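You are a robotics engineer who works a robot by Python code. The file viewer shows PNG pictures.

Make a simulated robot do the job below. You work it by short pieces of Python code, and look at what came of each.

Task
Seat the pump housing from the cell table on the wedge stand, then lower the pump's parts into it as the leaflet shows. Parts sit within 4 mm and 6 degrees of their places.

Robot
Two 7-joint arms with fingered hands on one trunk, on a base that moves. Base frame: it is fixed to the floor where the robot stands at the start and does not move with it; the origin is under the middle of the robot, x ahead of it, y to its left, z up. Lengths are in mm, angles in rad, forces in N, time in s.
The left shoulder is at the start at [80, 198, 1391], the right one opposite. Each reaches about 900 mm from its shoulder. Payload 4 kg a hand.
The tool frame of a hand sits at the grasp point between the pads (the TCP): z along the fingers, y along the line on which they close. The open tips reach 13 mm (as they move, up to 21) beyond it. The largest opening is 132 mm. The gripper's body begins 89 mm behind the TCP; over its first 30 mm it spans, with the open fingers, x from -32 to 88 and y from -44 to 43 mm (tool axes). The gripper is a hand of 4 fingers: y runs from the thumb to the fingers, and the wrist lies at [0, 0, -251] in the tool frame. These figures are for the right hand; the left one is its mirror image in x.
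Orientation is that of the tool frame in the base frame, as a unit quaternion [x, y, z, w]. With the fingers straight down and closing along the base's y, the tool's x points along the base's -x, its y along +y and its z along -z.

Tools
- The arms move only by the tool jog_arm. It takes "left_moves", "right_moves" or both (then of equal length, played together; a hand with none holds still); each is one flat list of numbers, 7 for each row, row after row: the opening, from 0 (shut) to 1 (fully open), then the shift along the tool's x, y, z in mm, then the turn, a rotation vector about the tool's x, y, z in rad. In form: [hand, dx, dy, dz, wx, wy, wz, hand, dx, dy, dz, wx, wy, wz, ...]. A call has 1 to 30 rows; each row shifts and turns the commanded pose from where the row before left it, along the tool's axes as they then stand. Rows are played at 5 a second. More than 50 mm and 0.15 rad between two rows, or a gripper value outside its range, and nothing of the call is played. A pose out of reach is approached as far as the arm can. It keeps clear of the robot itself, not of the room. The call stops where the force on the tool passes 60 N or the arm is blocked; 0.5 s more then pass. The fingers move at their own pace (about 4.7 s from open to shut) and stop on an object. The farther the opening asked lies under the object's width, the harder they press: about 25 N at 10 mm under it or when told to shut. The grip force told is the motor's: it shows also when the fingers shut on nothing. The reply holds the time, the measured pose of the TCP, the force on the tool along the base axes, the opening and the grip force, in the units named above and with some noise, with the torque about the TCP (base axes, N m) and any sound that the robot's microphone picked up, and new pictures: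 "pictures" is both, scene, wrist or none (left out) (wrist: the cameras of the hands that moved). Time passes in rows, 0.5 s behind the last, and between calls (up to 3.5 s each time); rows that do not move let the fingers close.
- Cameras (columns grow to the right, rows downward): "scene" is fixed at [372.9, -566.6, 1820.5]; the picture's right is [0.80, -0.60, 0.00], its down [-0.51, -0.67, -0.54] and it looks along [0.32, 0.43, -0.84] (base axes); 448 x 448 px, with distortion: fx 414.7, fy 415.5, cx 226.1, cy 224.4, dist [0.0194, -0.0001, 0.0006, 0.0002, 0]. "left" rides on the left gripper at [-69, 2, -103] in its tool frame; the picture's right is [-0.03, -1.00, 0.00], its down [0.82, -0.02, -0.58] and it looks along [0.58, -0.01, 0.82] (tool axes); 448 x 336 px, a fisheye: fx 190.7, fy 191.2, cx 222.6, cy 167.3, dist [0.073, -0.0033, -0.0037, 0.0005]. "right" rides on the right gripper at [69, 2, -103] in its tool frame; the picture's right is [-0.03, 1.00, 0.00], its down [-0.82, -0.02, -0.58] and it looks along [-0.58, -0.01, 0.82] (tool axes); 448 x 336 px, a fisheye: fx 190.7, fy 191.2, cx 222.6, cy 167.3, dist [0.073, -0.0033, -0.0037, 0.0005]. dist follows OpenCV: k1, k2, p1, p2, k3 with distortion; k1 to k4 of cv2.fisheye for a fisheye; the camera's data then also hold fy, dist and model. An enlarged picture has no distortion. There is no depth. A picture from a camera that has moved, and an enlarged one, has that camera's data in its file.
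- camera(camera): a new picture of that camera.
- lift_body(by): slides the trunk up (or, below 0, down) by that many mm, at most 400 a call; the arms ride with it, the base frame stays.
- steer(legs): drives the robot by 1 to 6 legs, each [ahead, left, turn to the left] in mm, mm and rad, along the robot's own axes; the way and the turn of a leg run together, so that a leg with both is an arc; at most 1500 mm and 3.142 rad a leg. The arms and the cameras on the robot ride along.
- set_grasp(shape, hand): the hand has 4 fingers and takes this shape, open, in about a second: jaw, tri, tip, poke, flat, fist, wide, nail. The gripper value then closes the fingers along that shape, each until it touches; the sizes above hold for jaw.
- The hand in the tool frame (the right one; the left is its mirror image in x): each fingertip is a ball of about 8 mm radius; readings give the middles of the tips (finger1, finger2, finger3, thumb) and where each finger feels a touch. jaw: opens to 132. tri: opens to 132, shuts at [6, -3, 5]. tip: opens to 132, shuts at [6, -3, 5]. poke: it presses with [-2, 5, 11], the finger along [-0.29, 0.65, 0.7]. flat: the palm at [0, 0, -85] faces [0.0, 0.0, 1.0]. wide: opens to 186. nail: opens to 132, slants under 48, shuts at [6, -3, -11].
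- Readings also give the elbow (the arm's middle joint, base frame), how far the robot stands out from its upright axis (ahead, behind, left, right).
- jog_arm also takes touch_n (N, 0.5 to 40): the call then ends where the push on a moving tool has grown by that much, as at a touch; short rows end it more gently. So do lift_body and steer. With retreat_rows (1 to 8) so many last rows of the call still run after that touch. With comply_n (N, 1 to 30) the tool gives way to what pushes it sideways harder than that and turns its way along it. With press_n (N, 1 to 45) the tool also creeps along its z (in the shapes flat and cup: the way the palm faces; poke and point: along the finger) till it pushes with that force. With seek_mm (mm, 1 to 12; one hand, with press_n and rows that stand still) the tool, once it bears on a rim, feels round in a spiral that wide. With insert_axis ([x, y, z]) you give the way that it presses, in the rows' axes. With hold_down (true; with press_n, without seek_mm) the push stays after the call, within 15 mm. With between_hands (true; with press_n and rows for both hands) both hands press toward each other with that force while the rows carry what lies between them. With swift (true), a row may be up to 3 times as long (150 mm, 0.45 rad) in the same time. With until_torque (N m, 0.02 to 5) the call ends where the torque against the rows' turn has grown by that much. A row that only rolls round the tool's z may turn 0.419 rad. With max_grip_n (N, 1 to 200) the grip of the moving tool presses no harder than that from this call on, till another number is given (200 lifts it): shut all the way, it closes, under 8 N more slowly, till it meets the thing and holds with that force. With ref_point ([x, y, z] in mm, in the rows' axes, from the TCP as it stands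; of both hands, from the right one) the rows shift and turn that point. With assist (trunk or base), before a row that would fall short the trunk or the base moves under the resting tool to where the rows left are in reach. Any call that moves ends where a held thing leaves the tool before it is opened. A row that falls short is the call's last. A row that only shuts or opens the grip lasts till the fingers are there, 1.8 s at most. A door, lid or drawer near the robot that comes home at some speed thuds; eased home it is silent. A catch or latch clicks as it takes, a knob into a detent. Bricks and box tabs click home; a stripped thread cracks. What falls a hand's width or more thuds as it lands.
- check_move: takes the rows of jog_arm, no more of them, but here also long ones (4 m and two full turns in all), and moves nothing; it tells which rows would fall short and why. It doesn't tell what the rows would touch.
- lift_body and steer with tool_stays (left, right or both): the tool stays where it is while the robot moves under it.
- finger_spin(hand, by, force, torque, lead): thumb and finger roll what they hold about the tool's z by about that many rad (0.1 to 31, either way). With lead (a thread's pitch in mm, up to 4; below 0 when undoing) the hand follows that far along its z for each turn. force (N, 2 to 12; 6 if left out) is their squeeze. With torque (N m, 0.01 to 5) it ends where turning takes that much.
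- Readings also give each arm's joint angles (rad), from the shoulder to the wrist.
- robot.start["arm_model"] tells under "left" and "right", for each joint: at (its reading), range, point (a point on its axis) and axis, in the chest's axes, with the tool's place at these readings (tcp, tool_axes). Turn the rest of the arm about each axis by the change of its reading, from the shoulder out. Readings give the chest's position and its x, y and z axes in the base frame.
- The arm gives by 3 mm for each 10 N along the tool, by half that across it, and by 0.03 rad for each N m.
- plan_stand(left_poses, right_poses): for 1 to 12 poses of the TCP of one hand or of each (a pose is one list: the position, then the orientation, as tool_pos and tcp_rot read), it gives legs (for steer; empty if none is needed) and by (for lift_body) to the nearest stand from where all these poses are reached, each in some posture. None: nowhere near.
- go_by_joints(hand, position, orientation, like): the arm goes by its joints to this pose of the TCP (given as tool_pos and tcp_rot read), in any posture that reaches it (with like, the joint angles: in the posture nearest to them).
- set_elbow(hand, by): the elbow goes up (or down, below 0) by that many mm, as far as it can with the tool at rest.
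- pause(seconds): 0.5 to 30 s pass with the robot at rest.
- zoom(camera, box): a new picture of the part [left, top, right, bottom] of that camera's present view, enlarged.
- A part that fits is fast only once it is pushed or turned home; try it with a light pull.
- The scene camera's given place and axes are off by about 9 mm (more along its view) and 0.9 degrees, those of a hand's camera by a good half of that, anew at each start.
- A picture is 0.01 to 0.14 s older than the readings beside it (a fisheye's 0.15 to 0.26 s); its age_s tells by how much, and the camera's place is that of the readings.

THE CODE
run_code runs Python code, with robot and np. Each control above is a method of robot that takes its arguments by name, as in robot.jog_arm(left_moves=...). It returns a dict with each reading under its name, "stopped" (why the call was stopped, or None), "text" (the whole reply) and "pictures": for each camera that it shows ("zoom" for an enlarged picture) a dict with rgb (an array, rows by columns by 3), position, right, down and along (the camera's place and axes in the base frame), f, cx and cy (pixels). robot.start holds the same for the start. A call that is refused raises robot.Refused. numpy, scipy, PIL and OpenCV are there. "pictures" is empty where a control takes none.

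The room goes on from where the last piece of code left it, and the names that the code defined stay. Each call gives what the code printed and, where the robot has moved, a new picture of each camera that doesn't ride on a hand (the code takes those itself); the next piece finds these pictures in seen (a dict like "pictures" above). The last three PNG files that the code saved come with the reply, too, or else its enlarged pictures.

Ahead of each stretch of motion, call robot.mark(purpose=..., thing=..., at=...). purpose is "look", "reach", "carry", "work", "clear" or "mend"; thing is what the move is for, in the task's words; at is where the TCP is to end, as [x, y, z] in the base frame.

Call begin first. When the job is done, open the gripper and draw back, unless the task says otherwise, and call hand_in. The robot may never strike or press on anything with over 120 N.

Request:
begin()

```text
The code runs in /workdir/runs/start0.
t: 0.0
left_tool_pos: [379.1, 89.1, 985.9]
left_tcp_rot: [0.0, 1.0, -0.001, 0.0]
left_contact_force: [0.0, 0.8, 0.5]
left_wrist_torque: [0.01, 0.0, 0.03]
left_gripper_width: 131.8
left_grip_force: 0.1
left_shape: jaw
left_fingertips: [[-18.2, 73.8, 5.3], [18.3, 74.8, 5.1], [18.6, -74.2, 5.2], [-18.2, -73.9, 4.7]]
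left_joint angles: [-0.349, -0.654, 1.276, 1.388, 2.005, 2.686, -2.358]
left_elbow: [103.2, 191.0, 1142.8]
right_tool_pos: [365.9, -276.9, 985.7]
right_tcp_rot: [0.0, 1.0, 0.0, -0.001]
right_contact_force: [-0.1, 0.8, -0.3]
right_wrist_torque: [0.0, -0.01, -0.03]
right_gripper_width: 131.8
right_grip_force: 0.0
right_shape: jaw
right_fingertips: [[18.3, 74.2, 5.3], [-17.8, 74.8, 4.9], [-17.9, -74.6, 4.9], [17.8, -74.1, 5.3]]
right_joint angles: [0.271, -0.693, 1.21, 1.52, 1.925, 2.777, 0.084]
right_elbow: [87.7, -198.9, 1133.6]
trunk travel left (down, up): [-800.0, 40.0]
robot x, y, heading: [2.9, 0.5, 0.002]
stands out: [473.0, 275.0, 303.0, 360.0]
chest position: [2.3, 0.1, 1390.9]
chest axes: [[1.0, 0.0, -0.0011], [0.0, 1.0, 0.0003], [0.0011, -0.0003, 1.0]]
at 0 s; pictures: scene
```

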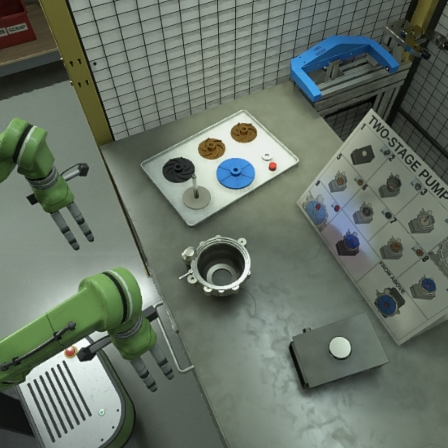

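```python
from PIL import Image
import cv2
def save(p,name,scale=1):
    im=Image.fromarray(np.asarray(p['rgb']).astype(np.uint8))
    if scale!=1: im=im.resize((int(im.width*scale),int(im.height*scale)),Image.LANCZOS)
    im.save(name)
def Z(cam,box,name=None,scale=2):
    r=robot.zoom(camera=cam,box=box)
    p=r['pictures']['zoom']
    if name: save(p,name,scale)
    return p
z1=Z('scene',[290,100,448,258],'z1.png')
z2=Z('scene',[290,200,448,358],'z2.png')
z3=Z('scene',[135,90,305,260],'z3.png')
print({k:(v if k!='rgb' else v.shape) for k,v in z1.items()})
print(robot.start.keys())
print(robot.start['arm_model'])
```

```text
{'position': array([ 372.9, -566.6, 1820.5]), 'right': array([ 0.7981, -0.6025,  0.    ]), 'down': array([-0.5084, -0.6734, -0.5367]), 'along': array([ 0.3234,  0.4284, -0.8438]), 'f': 1179.7, 'cx': -180.6, 'cy': 352.6, 'age_s': 0.045, 'rgb': (448, 448, 3)}
dict_keys(['stopped', 'text', 't', 'left_tool_pos', 'left_tcp_rot', 'left_contact_force', 'left_wrist_torque', 'left_gripper_width', 'left_grip_force', 'left_shape', 'left_fingertips', 'left_joint angles', 'left_elbow', 'right_tool_pos', 'right_tcp_rot', 'right_contact_force', 'right_wrist_torque', 'right_gripper_width', 'right_grip_force', 'right_shape', 'right_fingertips', 'right_joint angles', 'right_elbow', 'trunk travel left (down, up)', 'robot x, y, heading', 'stands out', 'chest position', 'chest axes', 'pictures', 'arm_model'])
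{'left': {'at': [-0.34959, -0.65537, 1.27671, 1.38666, 2.00538, 2.68571, -2.35742], 'range': [[-1.8675, 1.8675], [-1.15192, 2.16421], [-0.45379, 1.65806], [0.03491, 2.56563], [-2.86234, 2.86234], [-2.86234, 2.86234], [-3.00197, 3.00197]], 'point': [[78.4, 198.0, 100.2], [78.5, 198.0, 0.2], [-17.5, 233.0, -133.1], [102.0, 189.4, -248.5], [199.4, 153.9, -239.7], [375.9, 89.5, -151.7], [376.0, 89.5, -221.7]], 'axis': [[-0.0011, 0.0003, 1.0], [-0.3426, -0.9395, -0.0001], [-0.3426, -0.9395, -0.0001], [-0.3426, -0.9395, -0.0001], [-0.8507, 0.3102, -0.4245], [-0.6138, 0.6119, 0.4989], [-0.0014, 0.0007, 1.0]], 'slides': [False, False, False, False, False, False, False], 'tcp': [376.3, 89.4, -403.0], 'tool_axes': [[-1.0, -0.0001, -0.0013], [-0.0001, 1.0, -0.0007], [0.0014, -0.0007, -1.0]]}, 'right': {'at': [0.27053, -0.6922, 1.21021, 1.52001, 1.92492, 2.77612, 0.0836], 'range': [[-1.8675, 1.8675], [-1.15192, 2.16421], [-0.45379, 1.65806], [0.03491, 2.56563], [-2.86234, 2.86234], [-2.86234, 2.86234], [-3.00197, 3.00197]], 'point': [[78.4, -197.1, 100.3], [78.5, -197.1, 0.3], [-24.6, -168.5, -129.1], [85.8, -199.1, -257.1], [185.4, -226.7, -245.1], [363.9, -276.2, -151.5], [364.0, -276.2, -221.5]], 'axis': [[0.0011, -0.0003, -1.0], [-0.2672, -0.9636, 0.0], [-0.2672, -0.9636, 0.0], [-0.2672, -0.9636, 0.0], [0.8599, -0.2384, 0.4514], [0.8636, 0.0721, -0.4989], [0.0014, -0.0002, -1.0]], 'slides': [False, False, False, False, False, False, False], 'tcp': [364.2, -276.3, -402.8], 'tool_axes': [[-1.0, 0.0, -0.0014], [0.0, 1.0, -0.0002], [0.0014, -0.0002, -1.0]]}}
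at 0 s; pictures: z1.png, z2.png, z3.png
```

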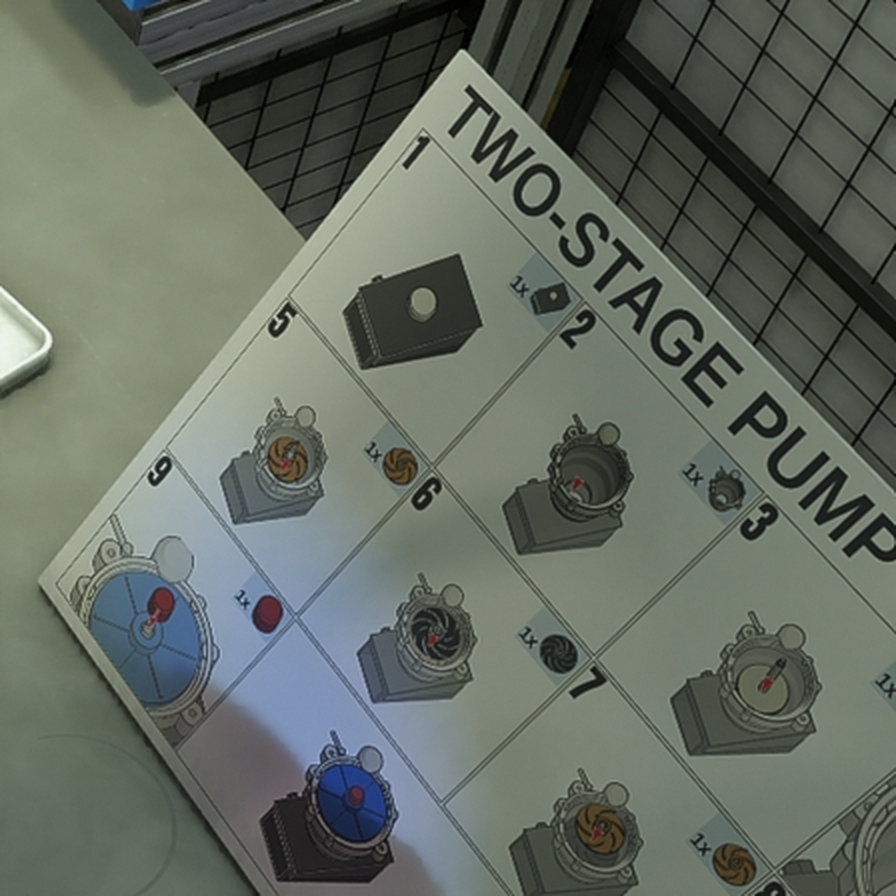

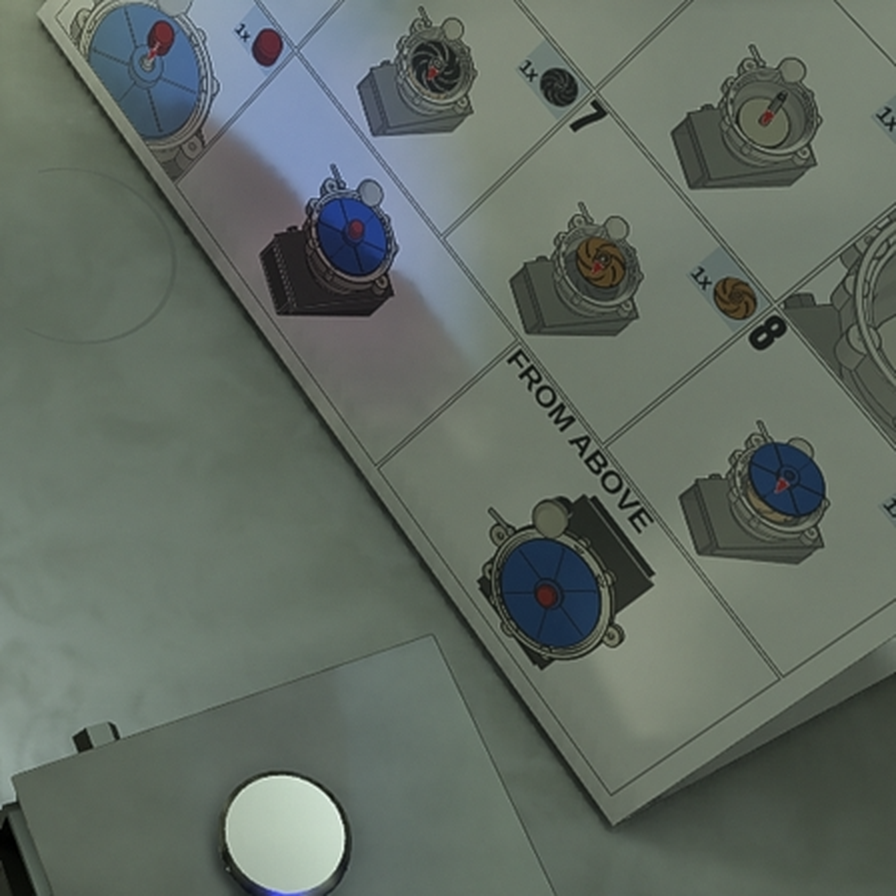

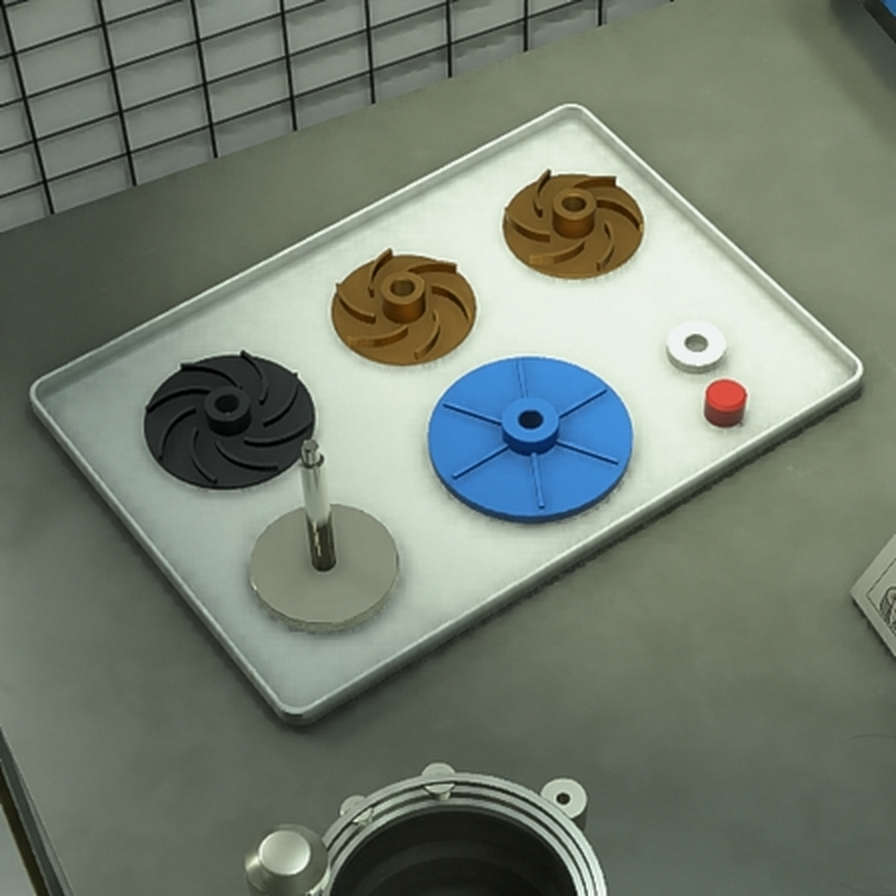

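```python
zh=Z('scene',[172,222,262,312],'z1.png')
zs=Z('scene',[280,295,395,410],'z2.png')
za=Z('scene',[0,0,448,448],'z3.png')
```

```text
at 0 s; pictures: z1.png, z2.png, z3.png
```

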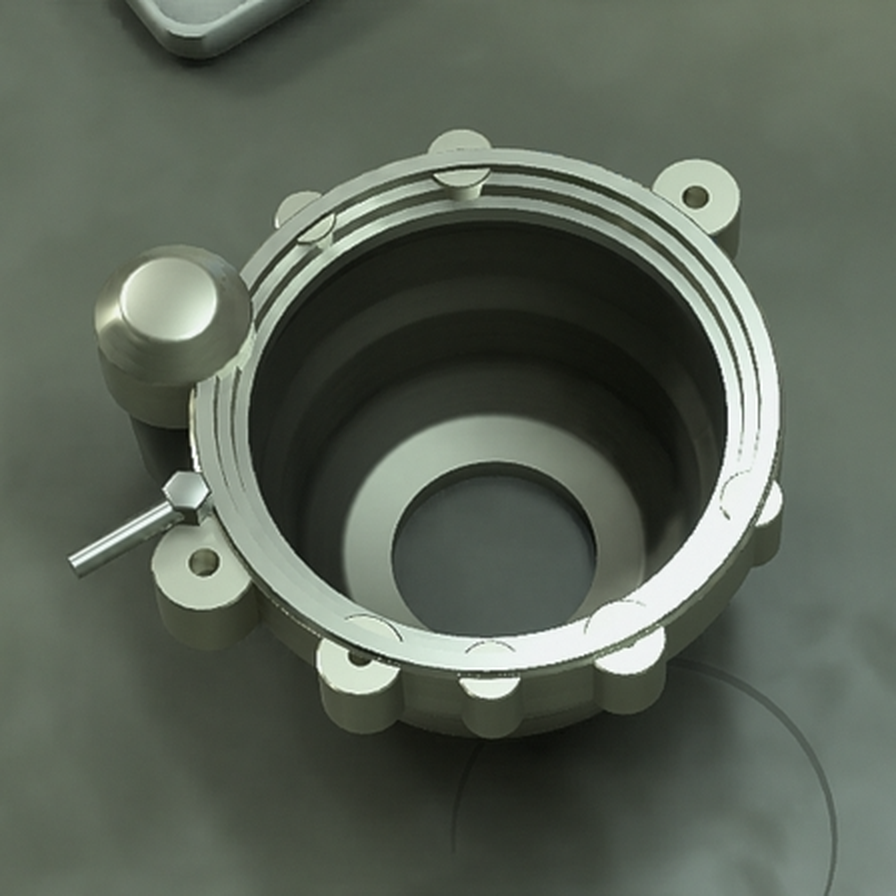

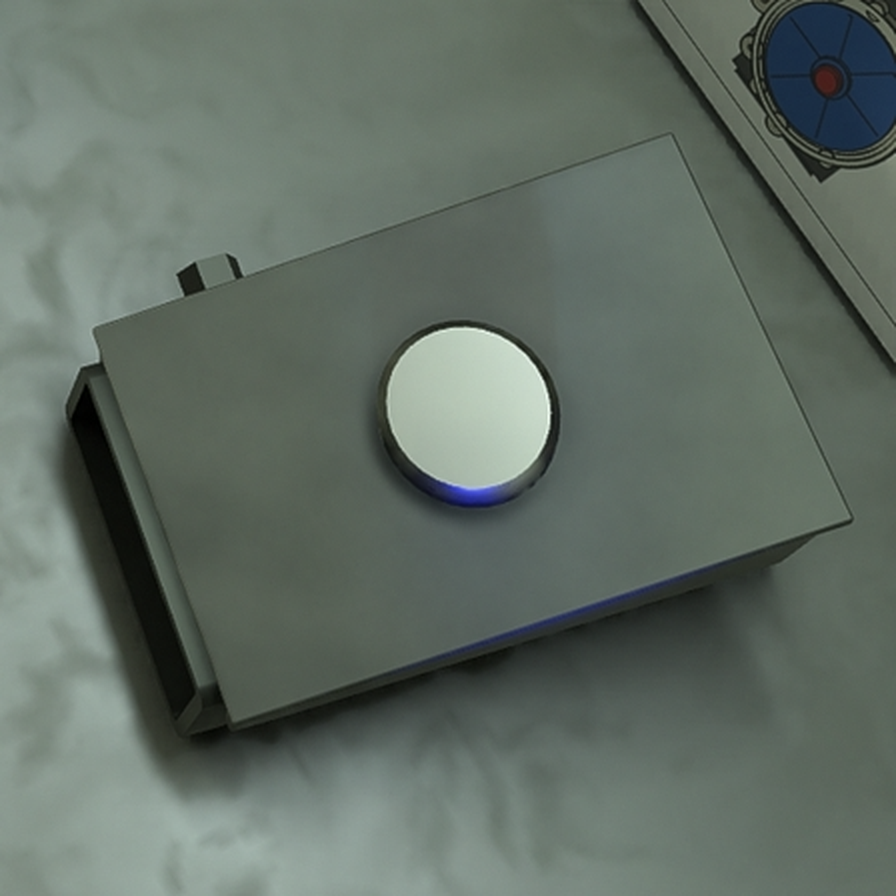

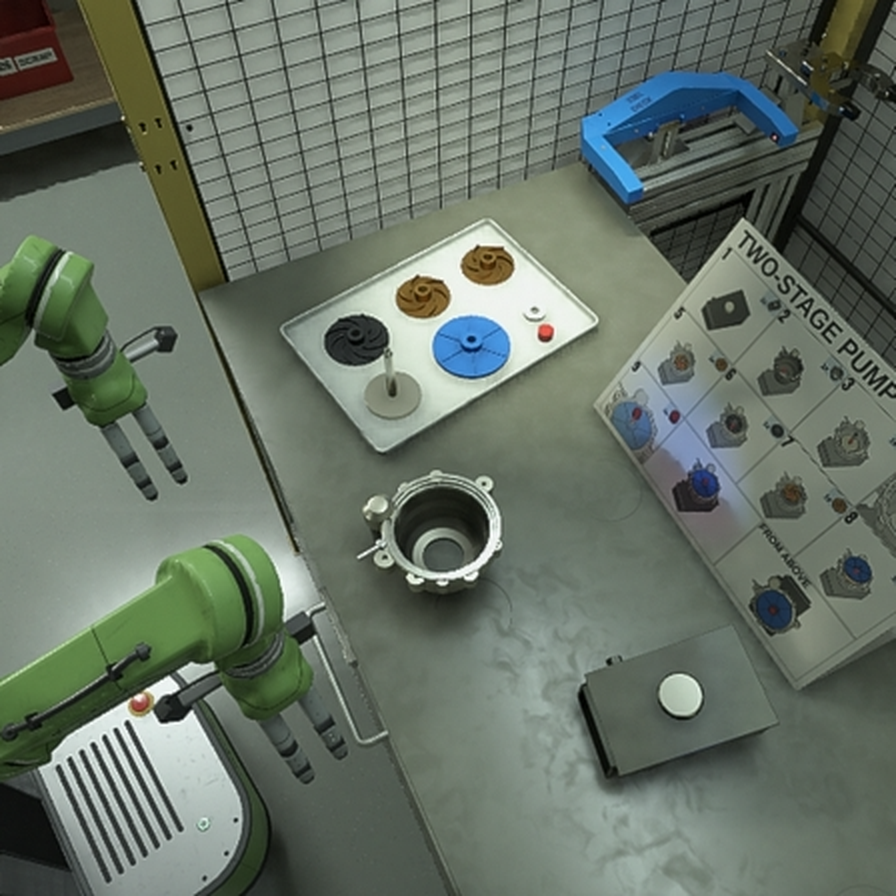

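```python
zl1=Z('scene',[362,277,412,327],'z1.png')
zl2=Z('scene',[323,218,373,268],'z2.png')
zl3=Z('scene',[365,160,415,210],'z3.png')
```

```text
at 0 s; pictures: z1.png, z2.png, z3.png
```

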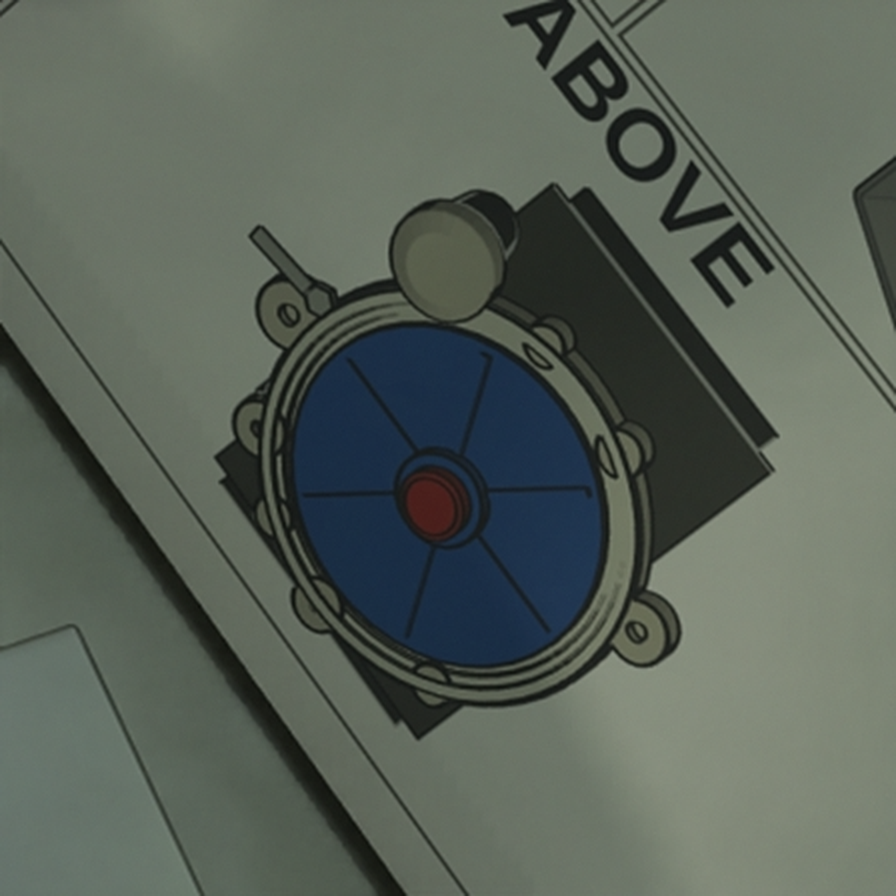

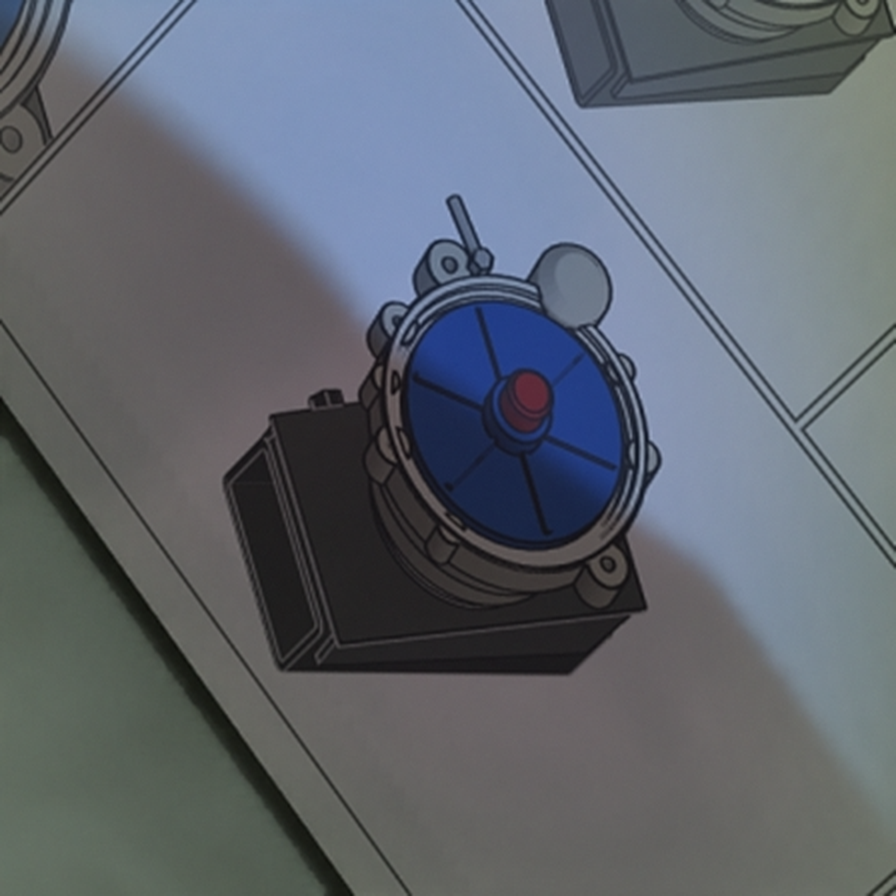

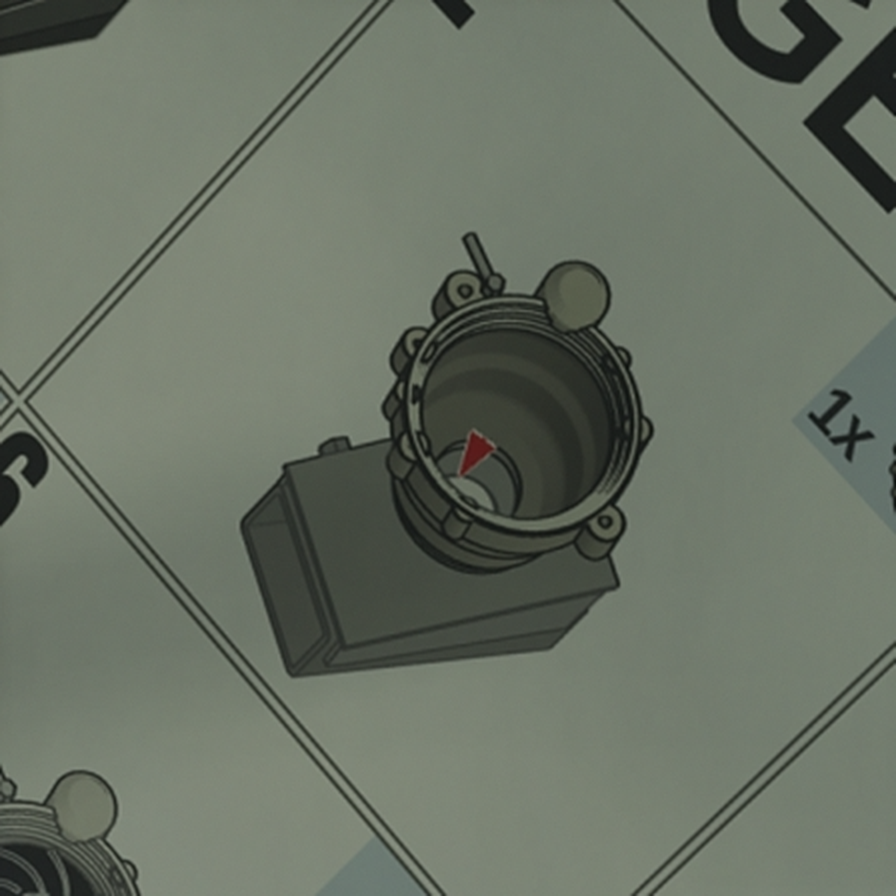

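```python
def C(cam,name=None,scale=2):
    r=robot.camera(camera=cam); p=r['pictures'][cam]
    if name: save(p,name,scale)
    return p
L0=C('left','z1.png'); R0=C('right','z2.png')
print({k:(v if k!='rgb' else v.shape) for k,v in L0.items()})
print({k:(v if k!='rgb' else v.shape) for k,v in R0.items()})
z=Z('scene',[398,200,448,290],'z3.png')
print({k:(v if k!='rgb' else v.shape) for k,v in z.items()})
```

```text
{'position': array([ 448.4,   90.5, 1089.9]), 'right': array([ 2.520e-02, -9.997e-01,  3.000e-04]), 'down': array([-0.8159, -0.0203,  0.5778]), 'along': array([-0.5776, -0.0148, -0.8162]), 'f': 190.7, 'cx': 222.6, 'cy': 167.3, 'fy': 191.2, 'dist': array([ 0.073 , -0.0033, -0.0037,  0.0005]), 'model': 'fisheye', 'age_s': 0.23, 'rgb': (336, 448, 3)}
{'position': array([ 295.9, -276. , 1091.4]), 'right': array([ 2.610e-02,  9.997e-01, -2.000e-04]), 'down': array([ 0.8161, -0.0212,  0.5775]), 'along': array([ 0.5774, -0.0153, -0.8163]), 'f': 190.7, 'cx': 222.6, 'cy': 167.3, 'fy': 191.2, 'dist': array([ 0.073 , -0.0033, -0.0037,  0.0005]), 'model': 'fisheye', 'age_s': 0.224, 'rgb': (336, 448, 3)}
{'position': array([ 372.9, -566.6, 1820.5]), 'right': array([ 0.7981, -0.6025,  0.    ]), 'down': array([-0.5084, -0.6734, -0.5367]), 'along': array([ 0.3234,  0.4284, -0.8438]), 'f': 2077.5, 'cx': -687.3, 'cy': 121.5, 'age_s': 0.045, 'rgb': (448, 448, 3)}
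at 0 s; pictures: z1.png, z2.png, z3.png
```

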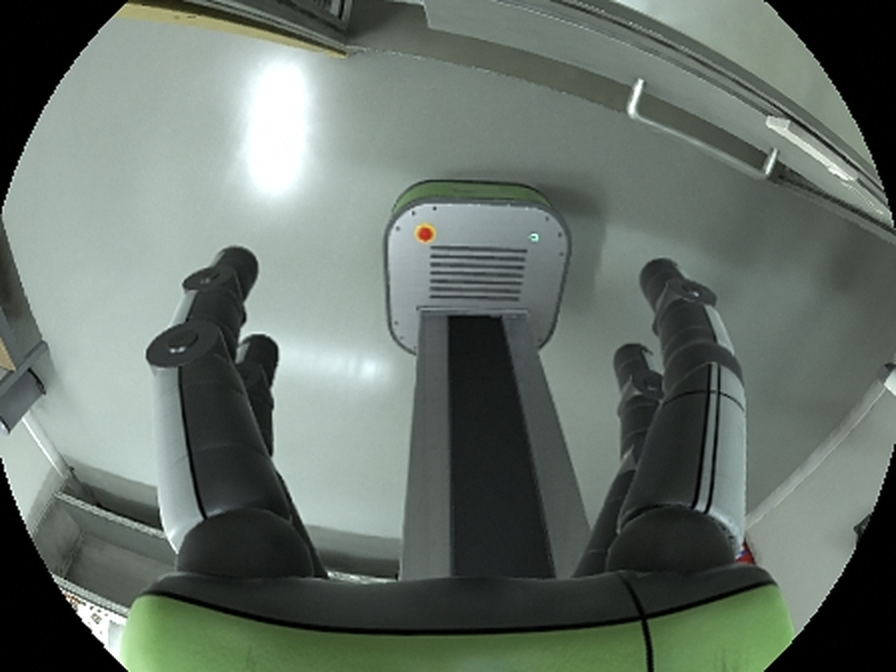

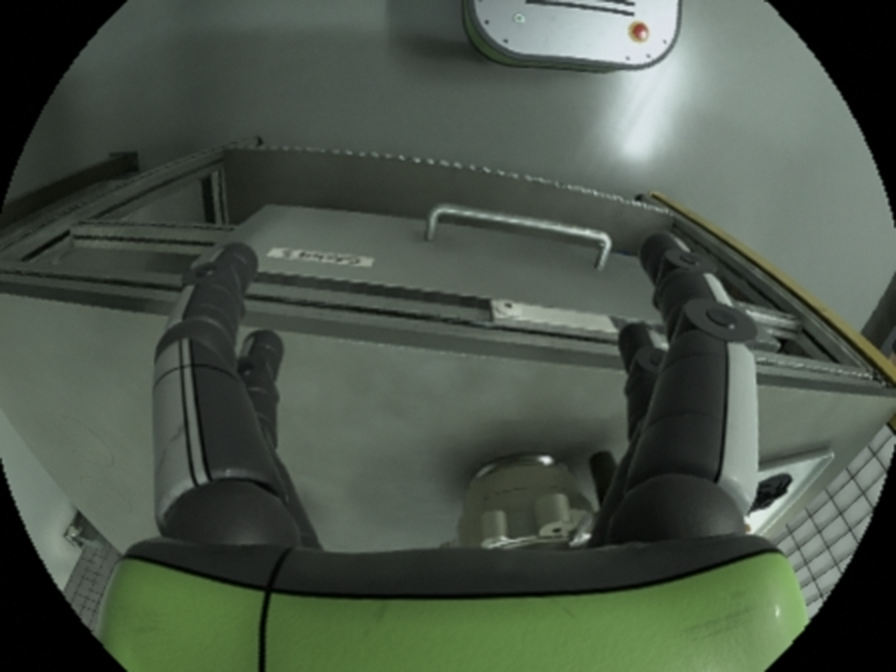

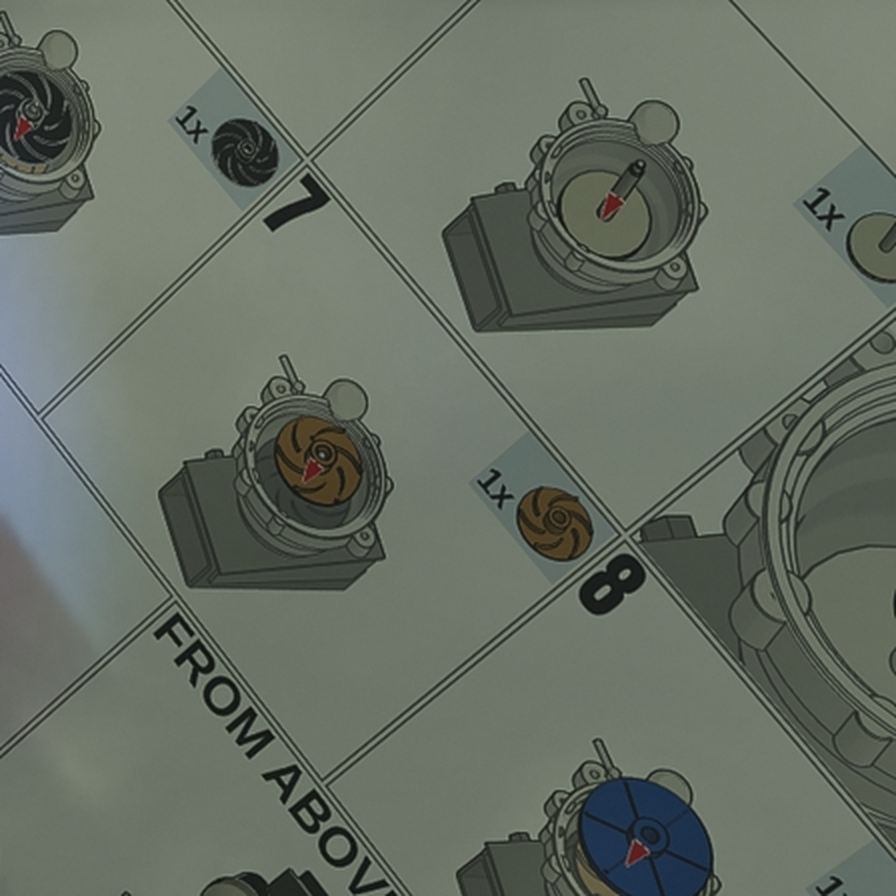

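```python
zA=Z('scene',[190,110,265,185],'z1.png')
zB=Z('scene',[152,145,222,215],'z2.png')
zC=Z('scene',[212,135,284,207],'z3.png')
```

```text
at 0 s; pictures: z1.png, z2.png, z3.png
```

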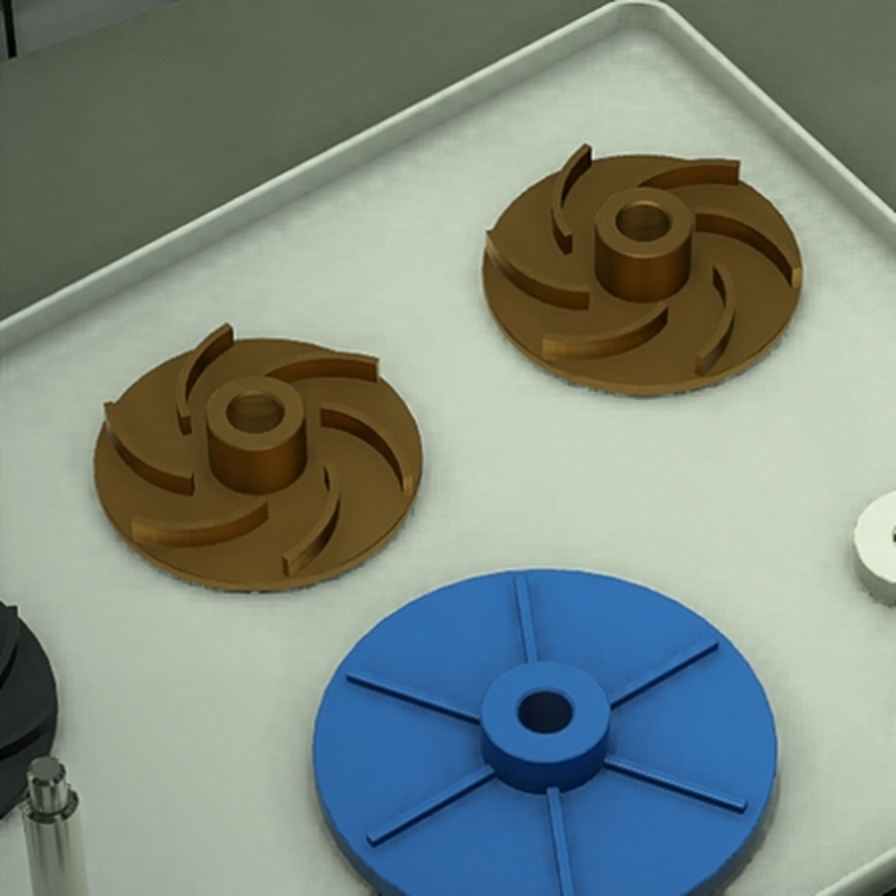

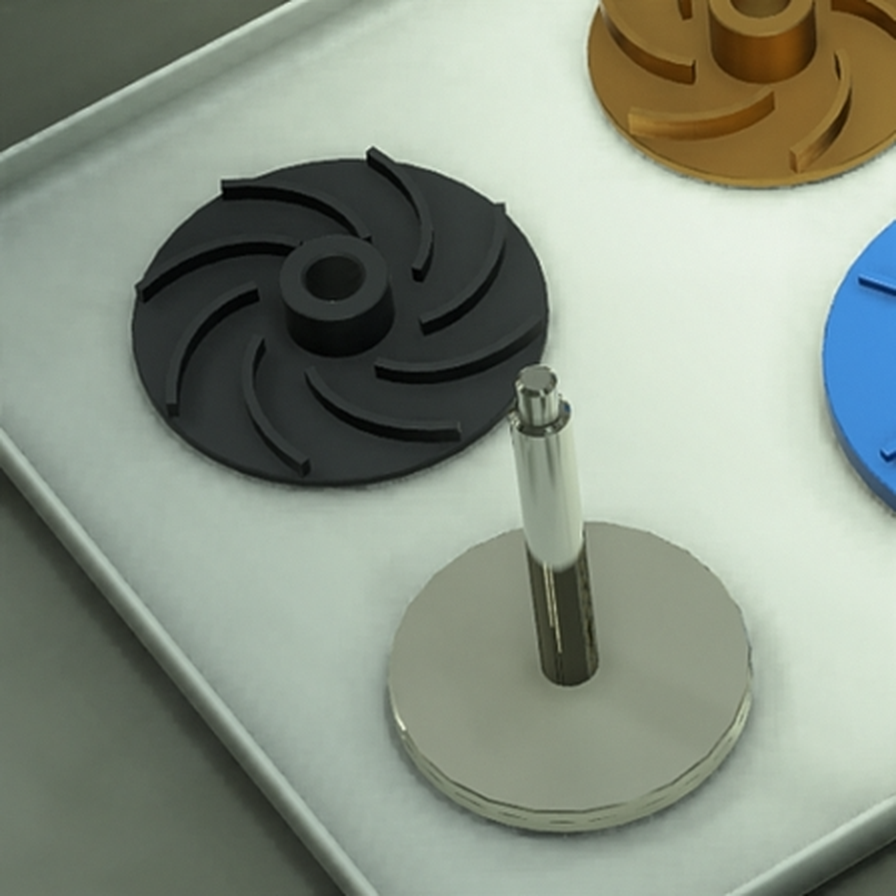

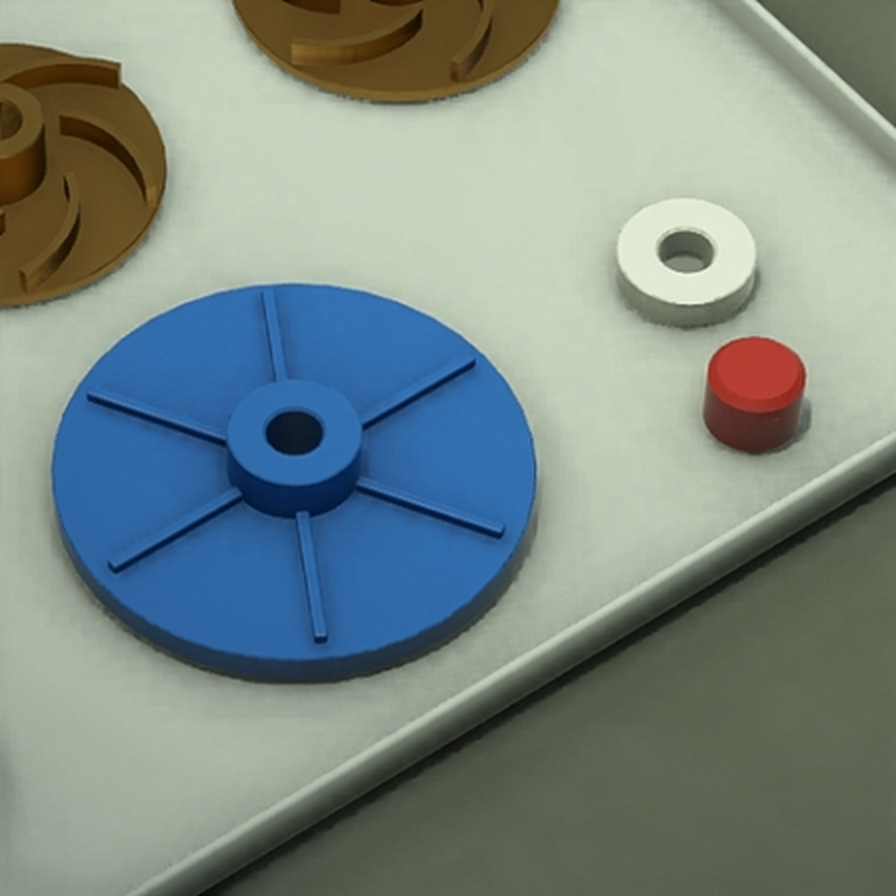

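```python
from scipy.spatial.transform import Rotation as Rot
from scipy.optimize import least_squares
def ray(p,u,v,s=1):
    # u,v in picture saved at scale s
    u=(u+0.5)/s-0.5; v=(v+0.5)/s-0.5
    fx=p['f']; fy=p.get('fy',fx)
    x=(u-p['cx'])/fx; y=(v-p['cy'])/fy
    if p.get('model')=='fisheye':
        td=np.hypot(x,y); k=p['dist']; t=td
        for _ in range(20):
            f=t*(1+k[0]*t**2+k[1]*t**4+k[2]*t**6+k[3]*t**8)-td
            t-=f/(1+3*k[0]*t**2+5*k[1]*t**4+7*k[2]*t**6+9*k[3]*t**8)
        c=np.array([x/max(td,1e-9)*np.sin(t),y/max(td,1e-9)*np.sin(t),np.cos(t)])
    elif 'dist' in p and p['dist'] is not None:
        q=cv2.undistortPoints(np.array([[[x,y]]],float),np.eye(3),np.array(p['dist'],float))[0,0]
        c=np.array([q[0],q[1],1.])
    else: c=np.array([x,y,1.])
    d=c[0]*p['right']+c[1]*p['down']+c[2]*p['along']
    return np.array(p['position'],float),d/np.linalg.norm(d)
def proj(p,P,s=1):
    P=np.atleast_2d(P)-p['position']
    c=np.stack([P@p['right'],P@p['down'],P@p['along']],1)
    fx=p['f']; fy=p.get('fy',fx)
    if p.get('model')=='fisheye':
        r=np.hypot(c[:,0],c[:,1]); t=np.arctan2(r,c[:,2]); k=p['dist']
        td=t*(1+k[0]*t**2+k[1]*t**4+k[2]*t**6+k[3]*t**8)
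        x=c[:,0]/np.maximum(r,1e-9)*td; y=c[:,1]/np.maximum(r,1e-9)*td
    else:
        x=c[:,0]/c[:,2]; y=c[:,1]/c[:,2]
        if 'dist' in p and p['dist'] is not None:
            k1,k2,p1,p2,k3=p['dist']; r2=x*x+y*y; g=1+k1*r2+k2*r2**2+k3*r2**3
            x,y=x*g+2*p1*x*y+p2*(r2+2*x*x), y*g+p1*(r2+2*y*y)+2*p2*x*y
    uv=np.stack([x*fx+p['cx'],y*fy+p['cy']],1)
    return (uv+0.5)*s-0.5
def onz(p,u,v,z,s=2):
    o,d=ray(p,u,v,s); return o+d*(z-o[2])/d[2]
def tri(rays):
    A=np.zeros((3,3)); b=np.zeros(3)
    for o,d in rays:
        M=np.eye(3)-np.outer(d,d); A+=M; b+=M@o
    P=np.linalg.solve(A,b)
    return P,[round(float(np.linalg.norm(np.cross(P-o,d))),1) for o,d in rays]
np.set_printoptions(precision=3,suppress=True,linewidth=160)
rz1=Z('right',[215,205,315,290],'z1.png')
rz2=Z('right',[200,80,330,200],'z2.png')
sz1=Z('scene',[125,280,225,380],'z3.png')
print({k:(v if k!='rgb' else v.shape) for k,v in rz1.items()})
```

```text
{'position': array([ 295.9, -276. , 1091.4]), 'right': array([ 0.026,  1.   , -0.   ]), 'down': array([ 0.816, -0.021,  0.578]), 'along': array([ 0.577, -0.015, -0.816]), 'f': 709.6, 'cx': 31.6, 'cy': -122.4, 'age_s': 0.224, 'rgb': (448, 448, 3)}
at 0 s; pictures: z1.png, z2.png, z3.png
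```

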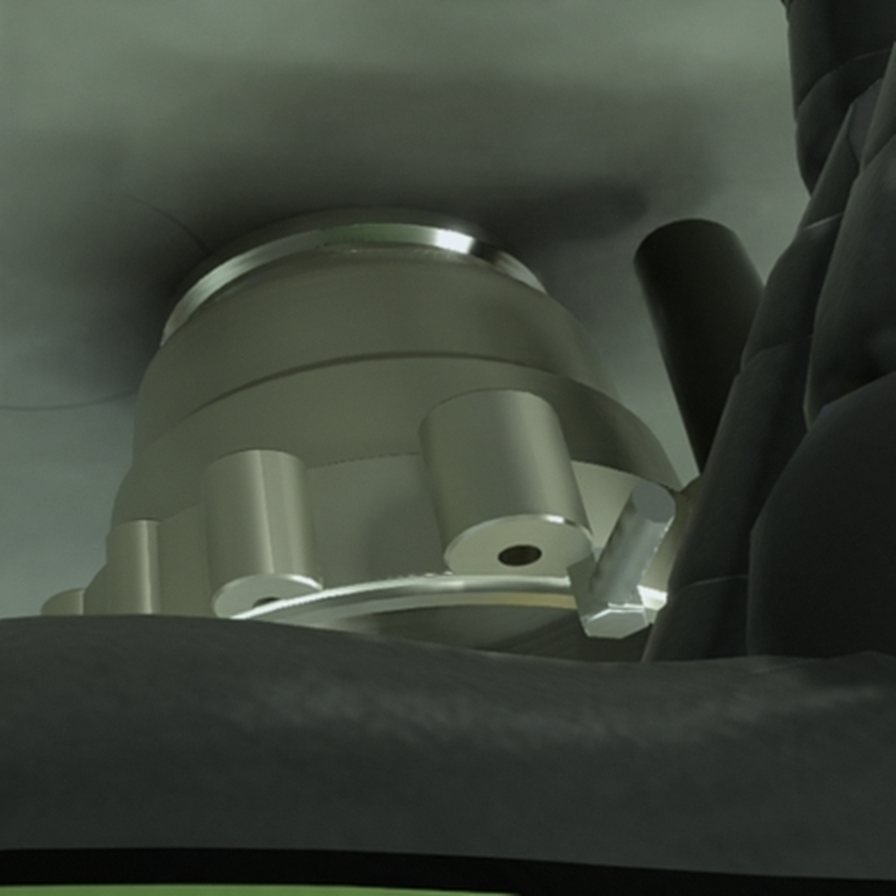

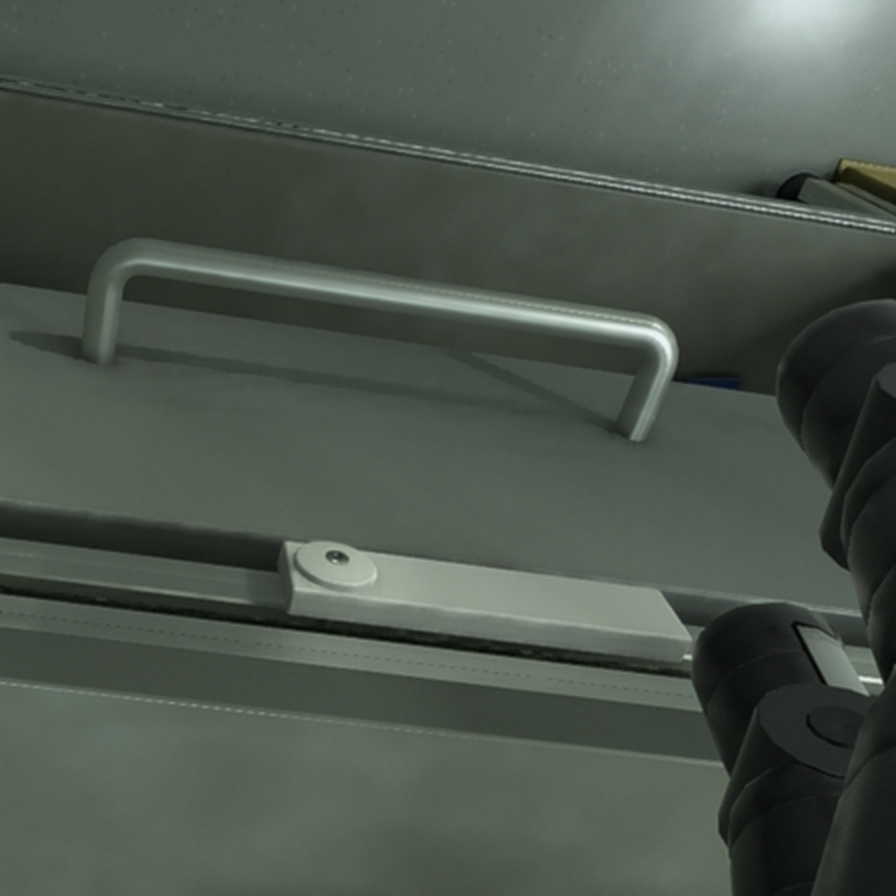

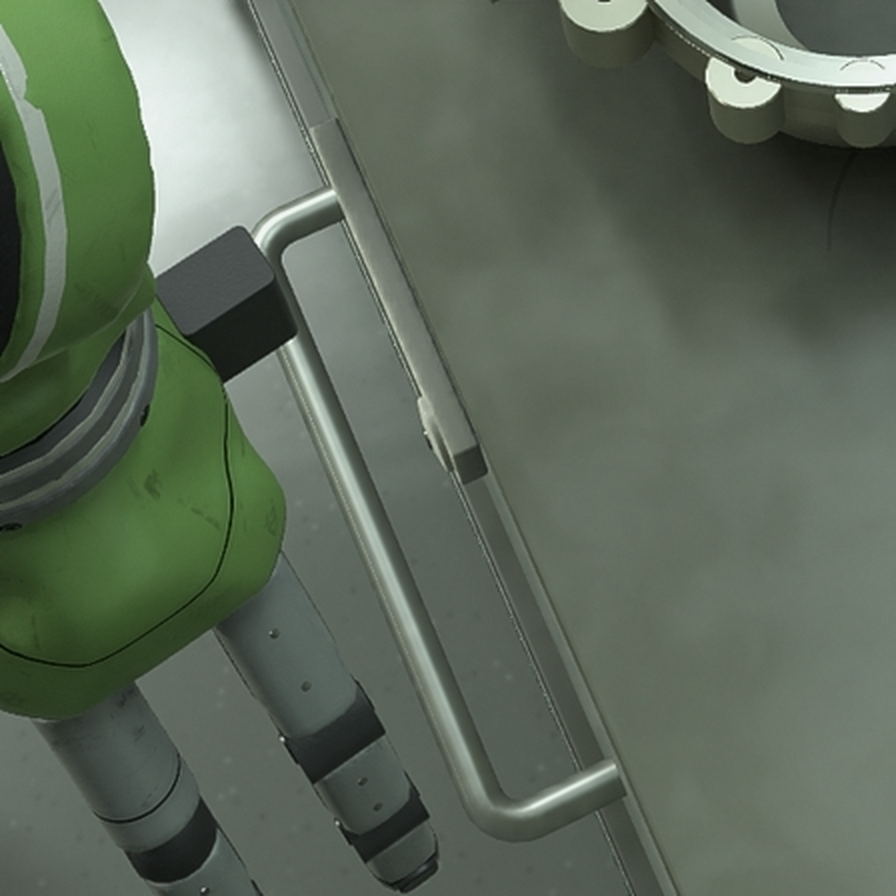

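```python
print('lug',tri([ray(zh,204,562,2),ray(rz1,519,554,2)]))
print('hex',tri([ray(zh,186,491,2),ray(rz1,614,622,2)]))
print('lever',tri([ray(zh,76,565,2),ray(rz1,653,502,2)]))
print('screw',tri([ray(sz1,427,438,2),ray(rz2,337,556,2)]))
print('plate corner',tri([ray(sz1,454,456,2),ray(rz2,294,592,2)]))
print('handle',tri([ray(sz1,505,822,2),ray(rz2,118,260,2)]))
print('handle',tri([ray(sz1,268,236,2),ray(rz2,657,338,2)]))
# table edge as intersection of 2 planes
def plane(p,a,b,s=2):
    o,d1=ray(p,*a,s); o,d2=ray(p,*b,s); n=np.cross(d1,d2); n/=np.linalg.norm(n); return n,n@o
n1,c1=plane(sz1,(293,0),(680,896)); n2,c2=plane(rz2,(0,683),(720,762))
for y in (-400,-250,-100,100):
    print(y,np.linalg.solve(np.array([n1,n2,[0,1,0]]),[c1,c2,y]))
S0=robot.start['pictures']['scene']; print({k:(v if k!='rgb' else v.shape) for k,v in S0.items()})
f1=Z('scene',[130,350,190,410],'z1.png'); f2=Z('scene',[55,205,115,265],'z2.png')
```

```text
lug (array([ 552.079, -204.05 ,  970.882]), [0.0, 0.0])
hex (array([ 556.882, -190.243,  979.684]), [0.7, 0.7])
lever (array([ 528.001, -188.034,  974.221]), [0.7, 0.7])
screw (array([ 468.072, -221.733,  808.689]), [3.9, 3.9])
plate corner (array([ 469.556, -235.873,  825.063]), [3.8, 3.8])
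handle (array([ 431.972, -284.737,  657.573]), [7.6, 7.6])
handle (array([484.826, -52.33 , 596.503]), [0.9, 0.9])
-400 [ 444.476 -400.     875.659]
-250 [ 474.558 -250.     868.971]
-100 [ 504.639 -100.     862.283]
100 [544.747 100.    853.366]
{'position': array([ 372.9, -566.6, 1820.5]), 'right': array([ 0.798, -0.603,  0.   ]), 'down': array([-0.508, -0.673, -0.537]), 'along': array([ 0.323,  0.428, -0.844]), 'f': 414.7, 'cx': 226.1, 'cy': 224.4, 'fy': 415.5, 'dist': array([ 0.019, -0.   ,  0.001,  0.   ,  0.   ]), 'model': 'radial', 'age_s': 0.045, 'rgb': (448, 448, 3)}
at 0 s; pictures: z1.png, z2.png
```

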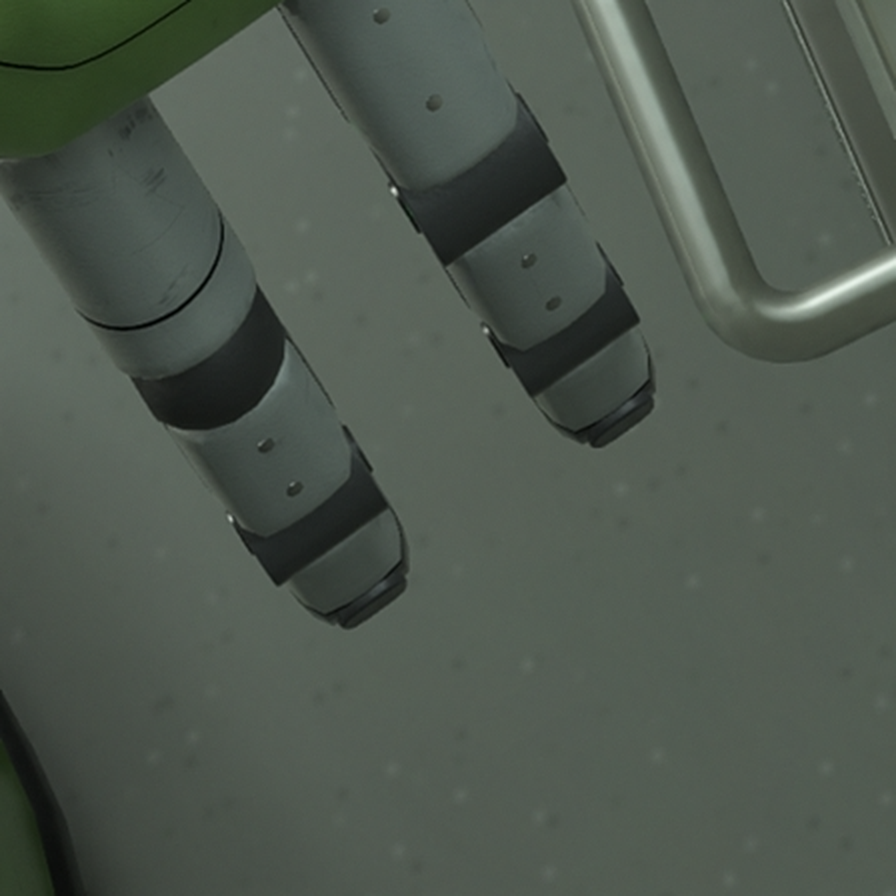

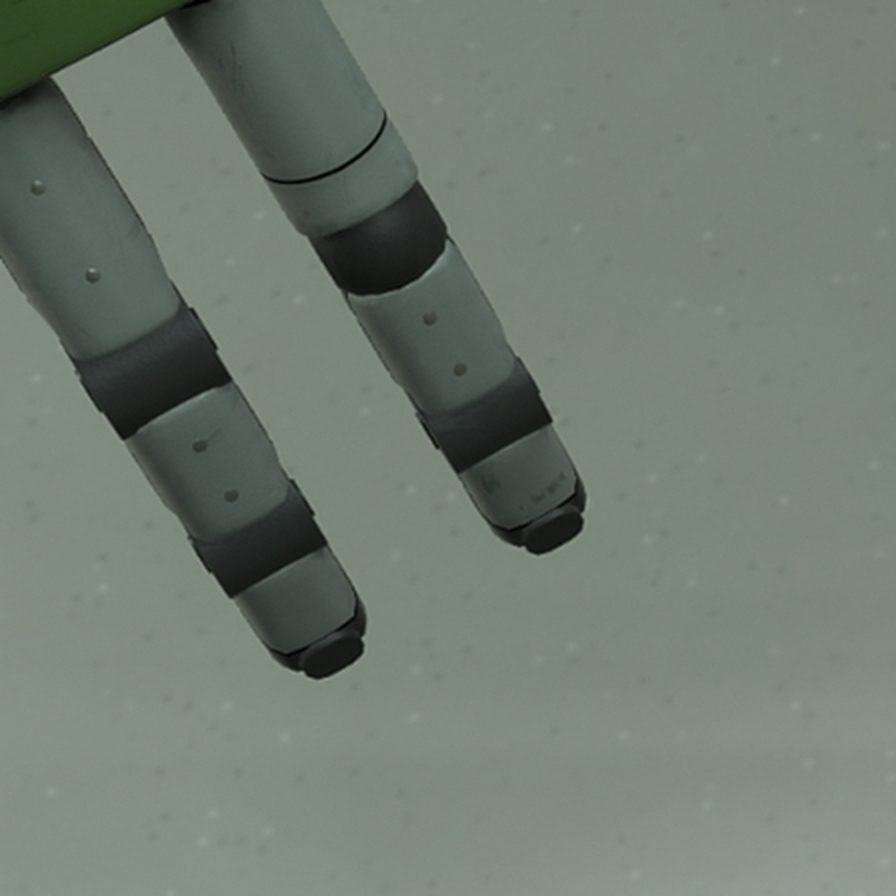

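```python
st=robot.start
def pose(r,h): return np.array(r[h+'_tool_pos'],float),Rot.from_quat(r[h+'_tcp_rot'])
def tips(r,h):
    p,R=pose(r,h); return p+R.apply(np.array(r[h+'_fingertips']))
def draw(p,items,name,s=2):
    im=np.array(Image.fromarray(np.asarray(p['rgb']).astype(np.uint8)).resize((int(p['rgb'].shape[1]*s),int(p['rgb'].shape[0]*s)),Image.LANCZOS)).copy()
    for it in items:
        kind=it[0]
        col=it[-1]
        if kind=='ball':
            P,rad=it[1],it[2]
            d=P-p['position']; n=d/np.linalg.norm(d)
            uv=proj(p,circ(P,n,rad),s); cv2.polylines(im,[np.round(uv*16).astype(np.int32)],True,col,1,cv2.LINE_AA,4)
        elif kind=='line':
            uv=proj(p,it[1],s); cv2.polylines(im,[np.round(uv*16).astype(np.int32)],False,col,1,cv2.LINE_AA,4)
        elif kind=='pt':
            for uv in proj(p,it[1],s): cv2.drawMarker(im,(int(round(uv[0])),int(round(uv[1]))),col,cv2.MARKER_CROSS,9,1)
        elif kind=='uv':
            for uv in it[1]: cv2.circle(im,(int(round(uv[0])),int(round(uv[1]))),1,col,-1)
    Image.fromarray(im).save(name)
def circ(c,n,r,N=72):
    n=np.array(n,float); n/=np.linalg.norm(n)
    a=np.cross(n,[1,0,0] if abs(n[0])<0.9 else [0,1,0]); a/=np.linalg.norm(a); b=np.cross(n,a)
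    t=np.linspace(0,2*np.pi,N+1)
    return np.array(c)+r*(np.outer(np.cos(t),a)+np.outer(np.sin(t),b))
RED=(255,0,0);GRN=(0,255,0);YEL=(255,255,0);CYA=(0,255,255);MAG=(255,0,255)
draw(f1,[('ball',t,8,RED) for t in tips(st,'right')],'z1.png')
draw(f2,[('ball',t,8,RED) for t in tips(st,'left')],'z2.png')
draw(R0,[('ball',t,8,RED) for t in tips(st,'right')],'z3.png')
print(proj(f1,tips(st,'right'),2),proj(f2,tips(st,'left'),2))
```

```text
[[-300.542 -281.708]
 [ -73.945 -438.276]
 [ 501.154  451.009]
 [ 262.925  624.015]] [[  21.982  -28.554]
 [-188.291   76.354]
 [ 210.469  715.993]
 [ 426.578  587.415]]
at 0 s; pictures: z1.png, z2.png, z3.png
```

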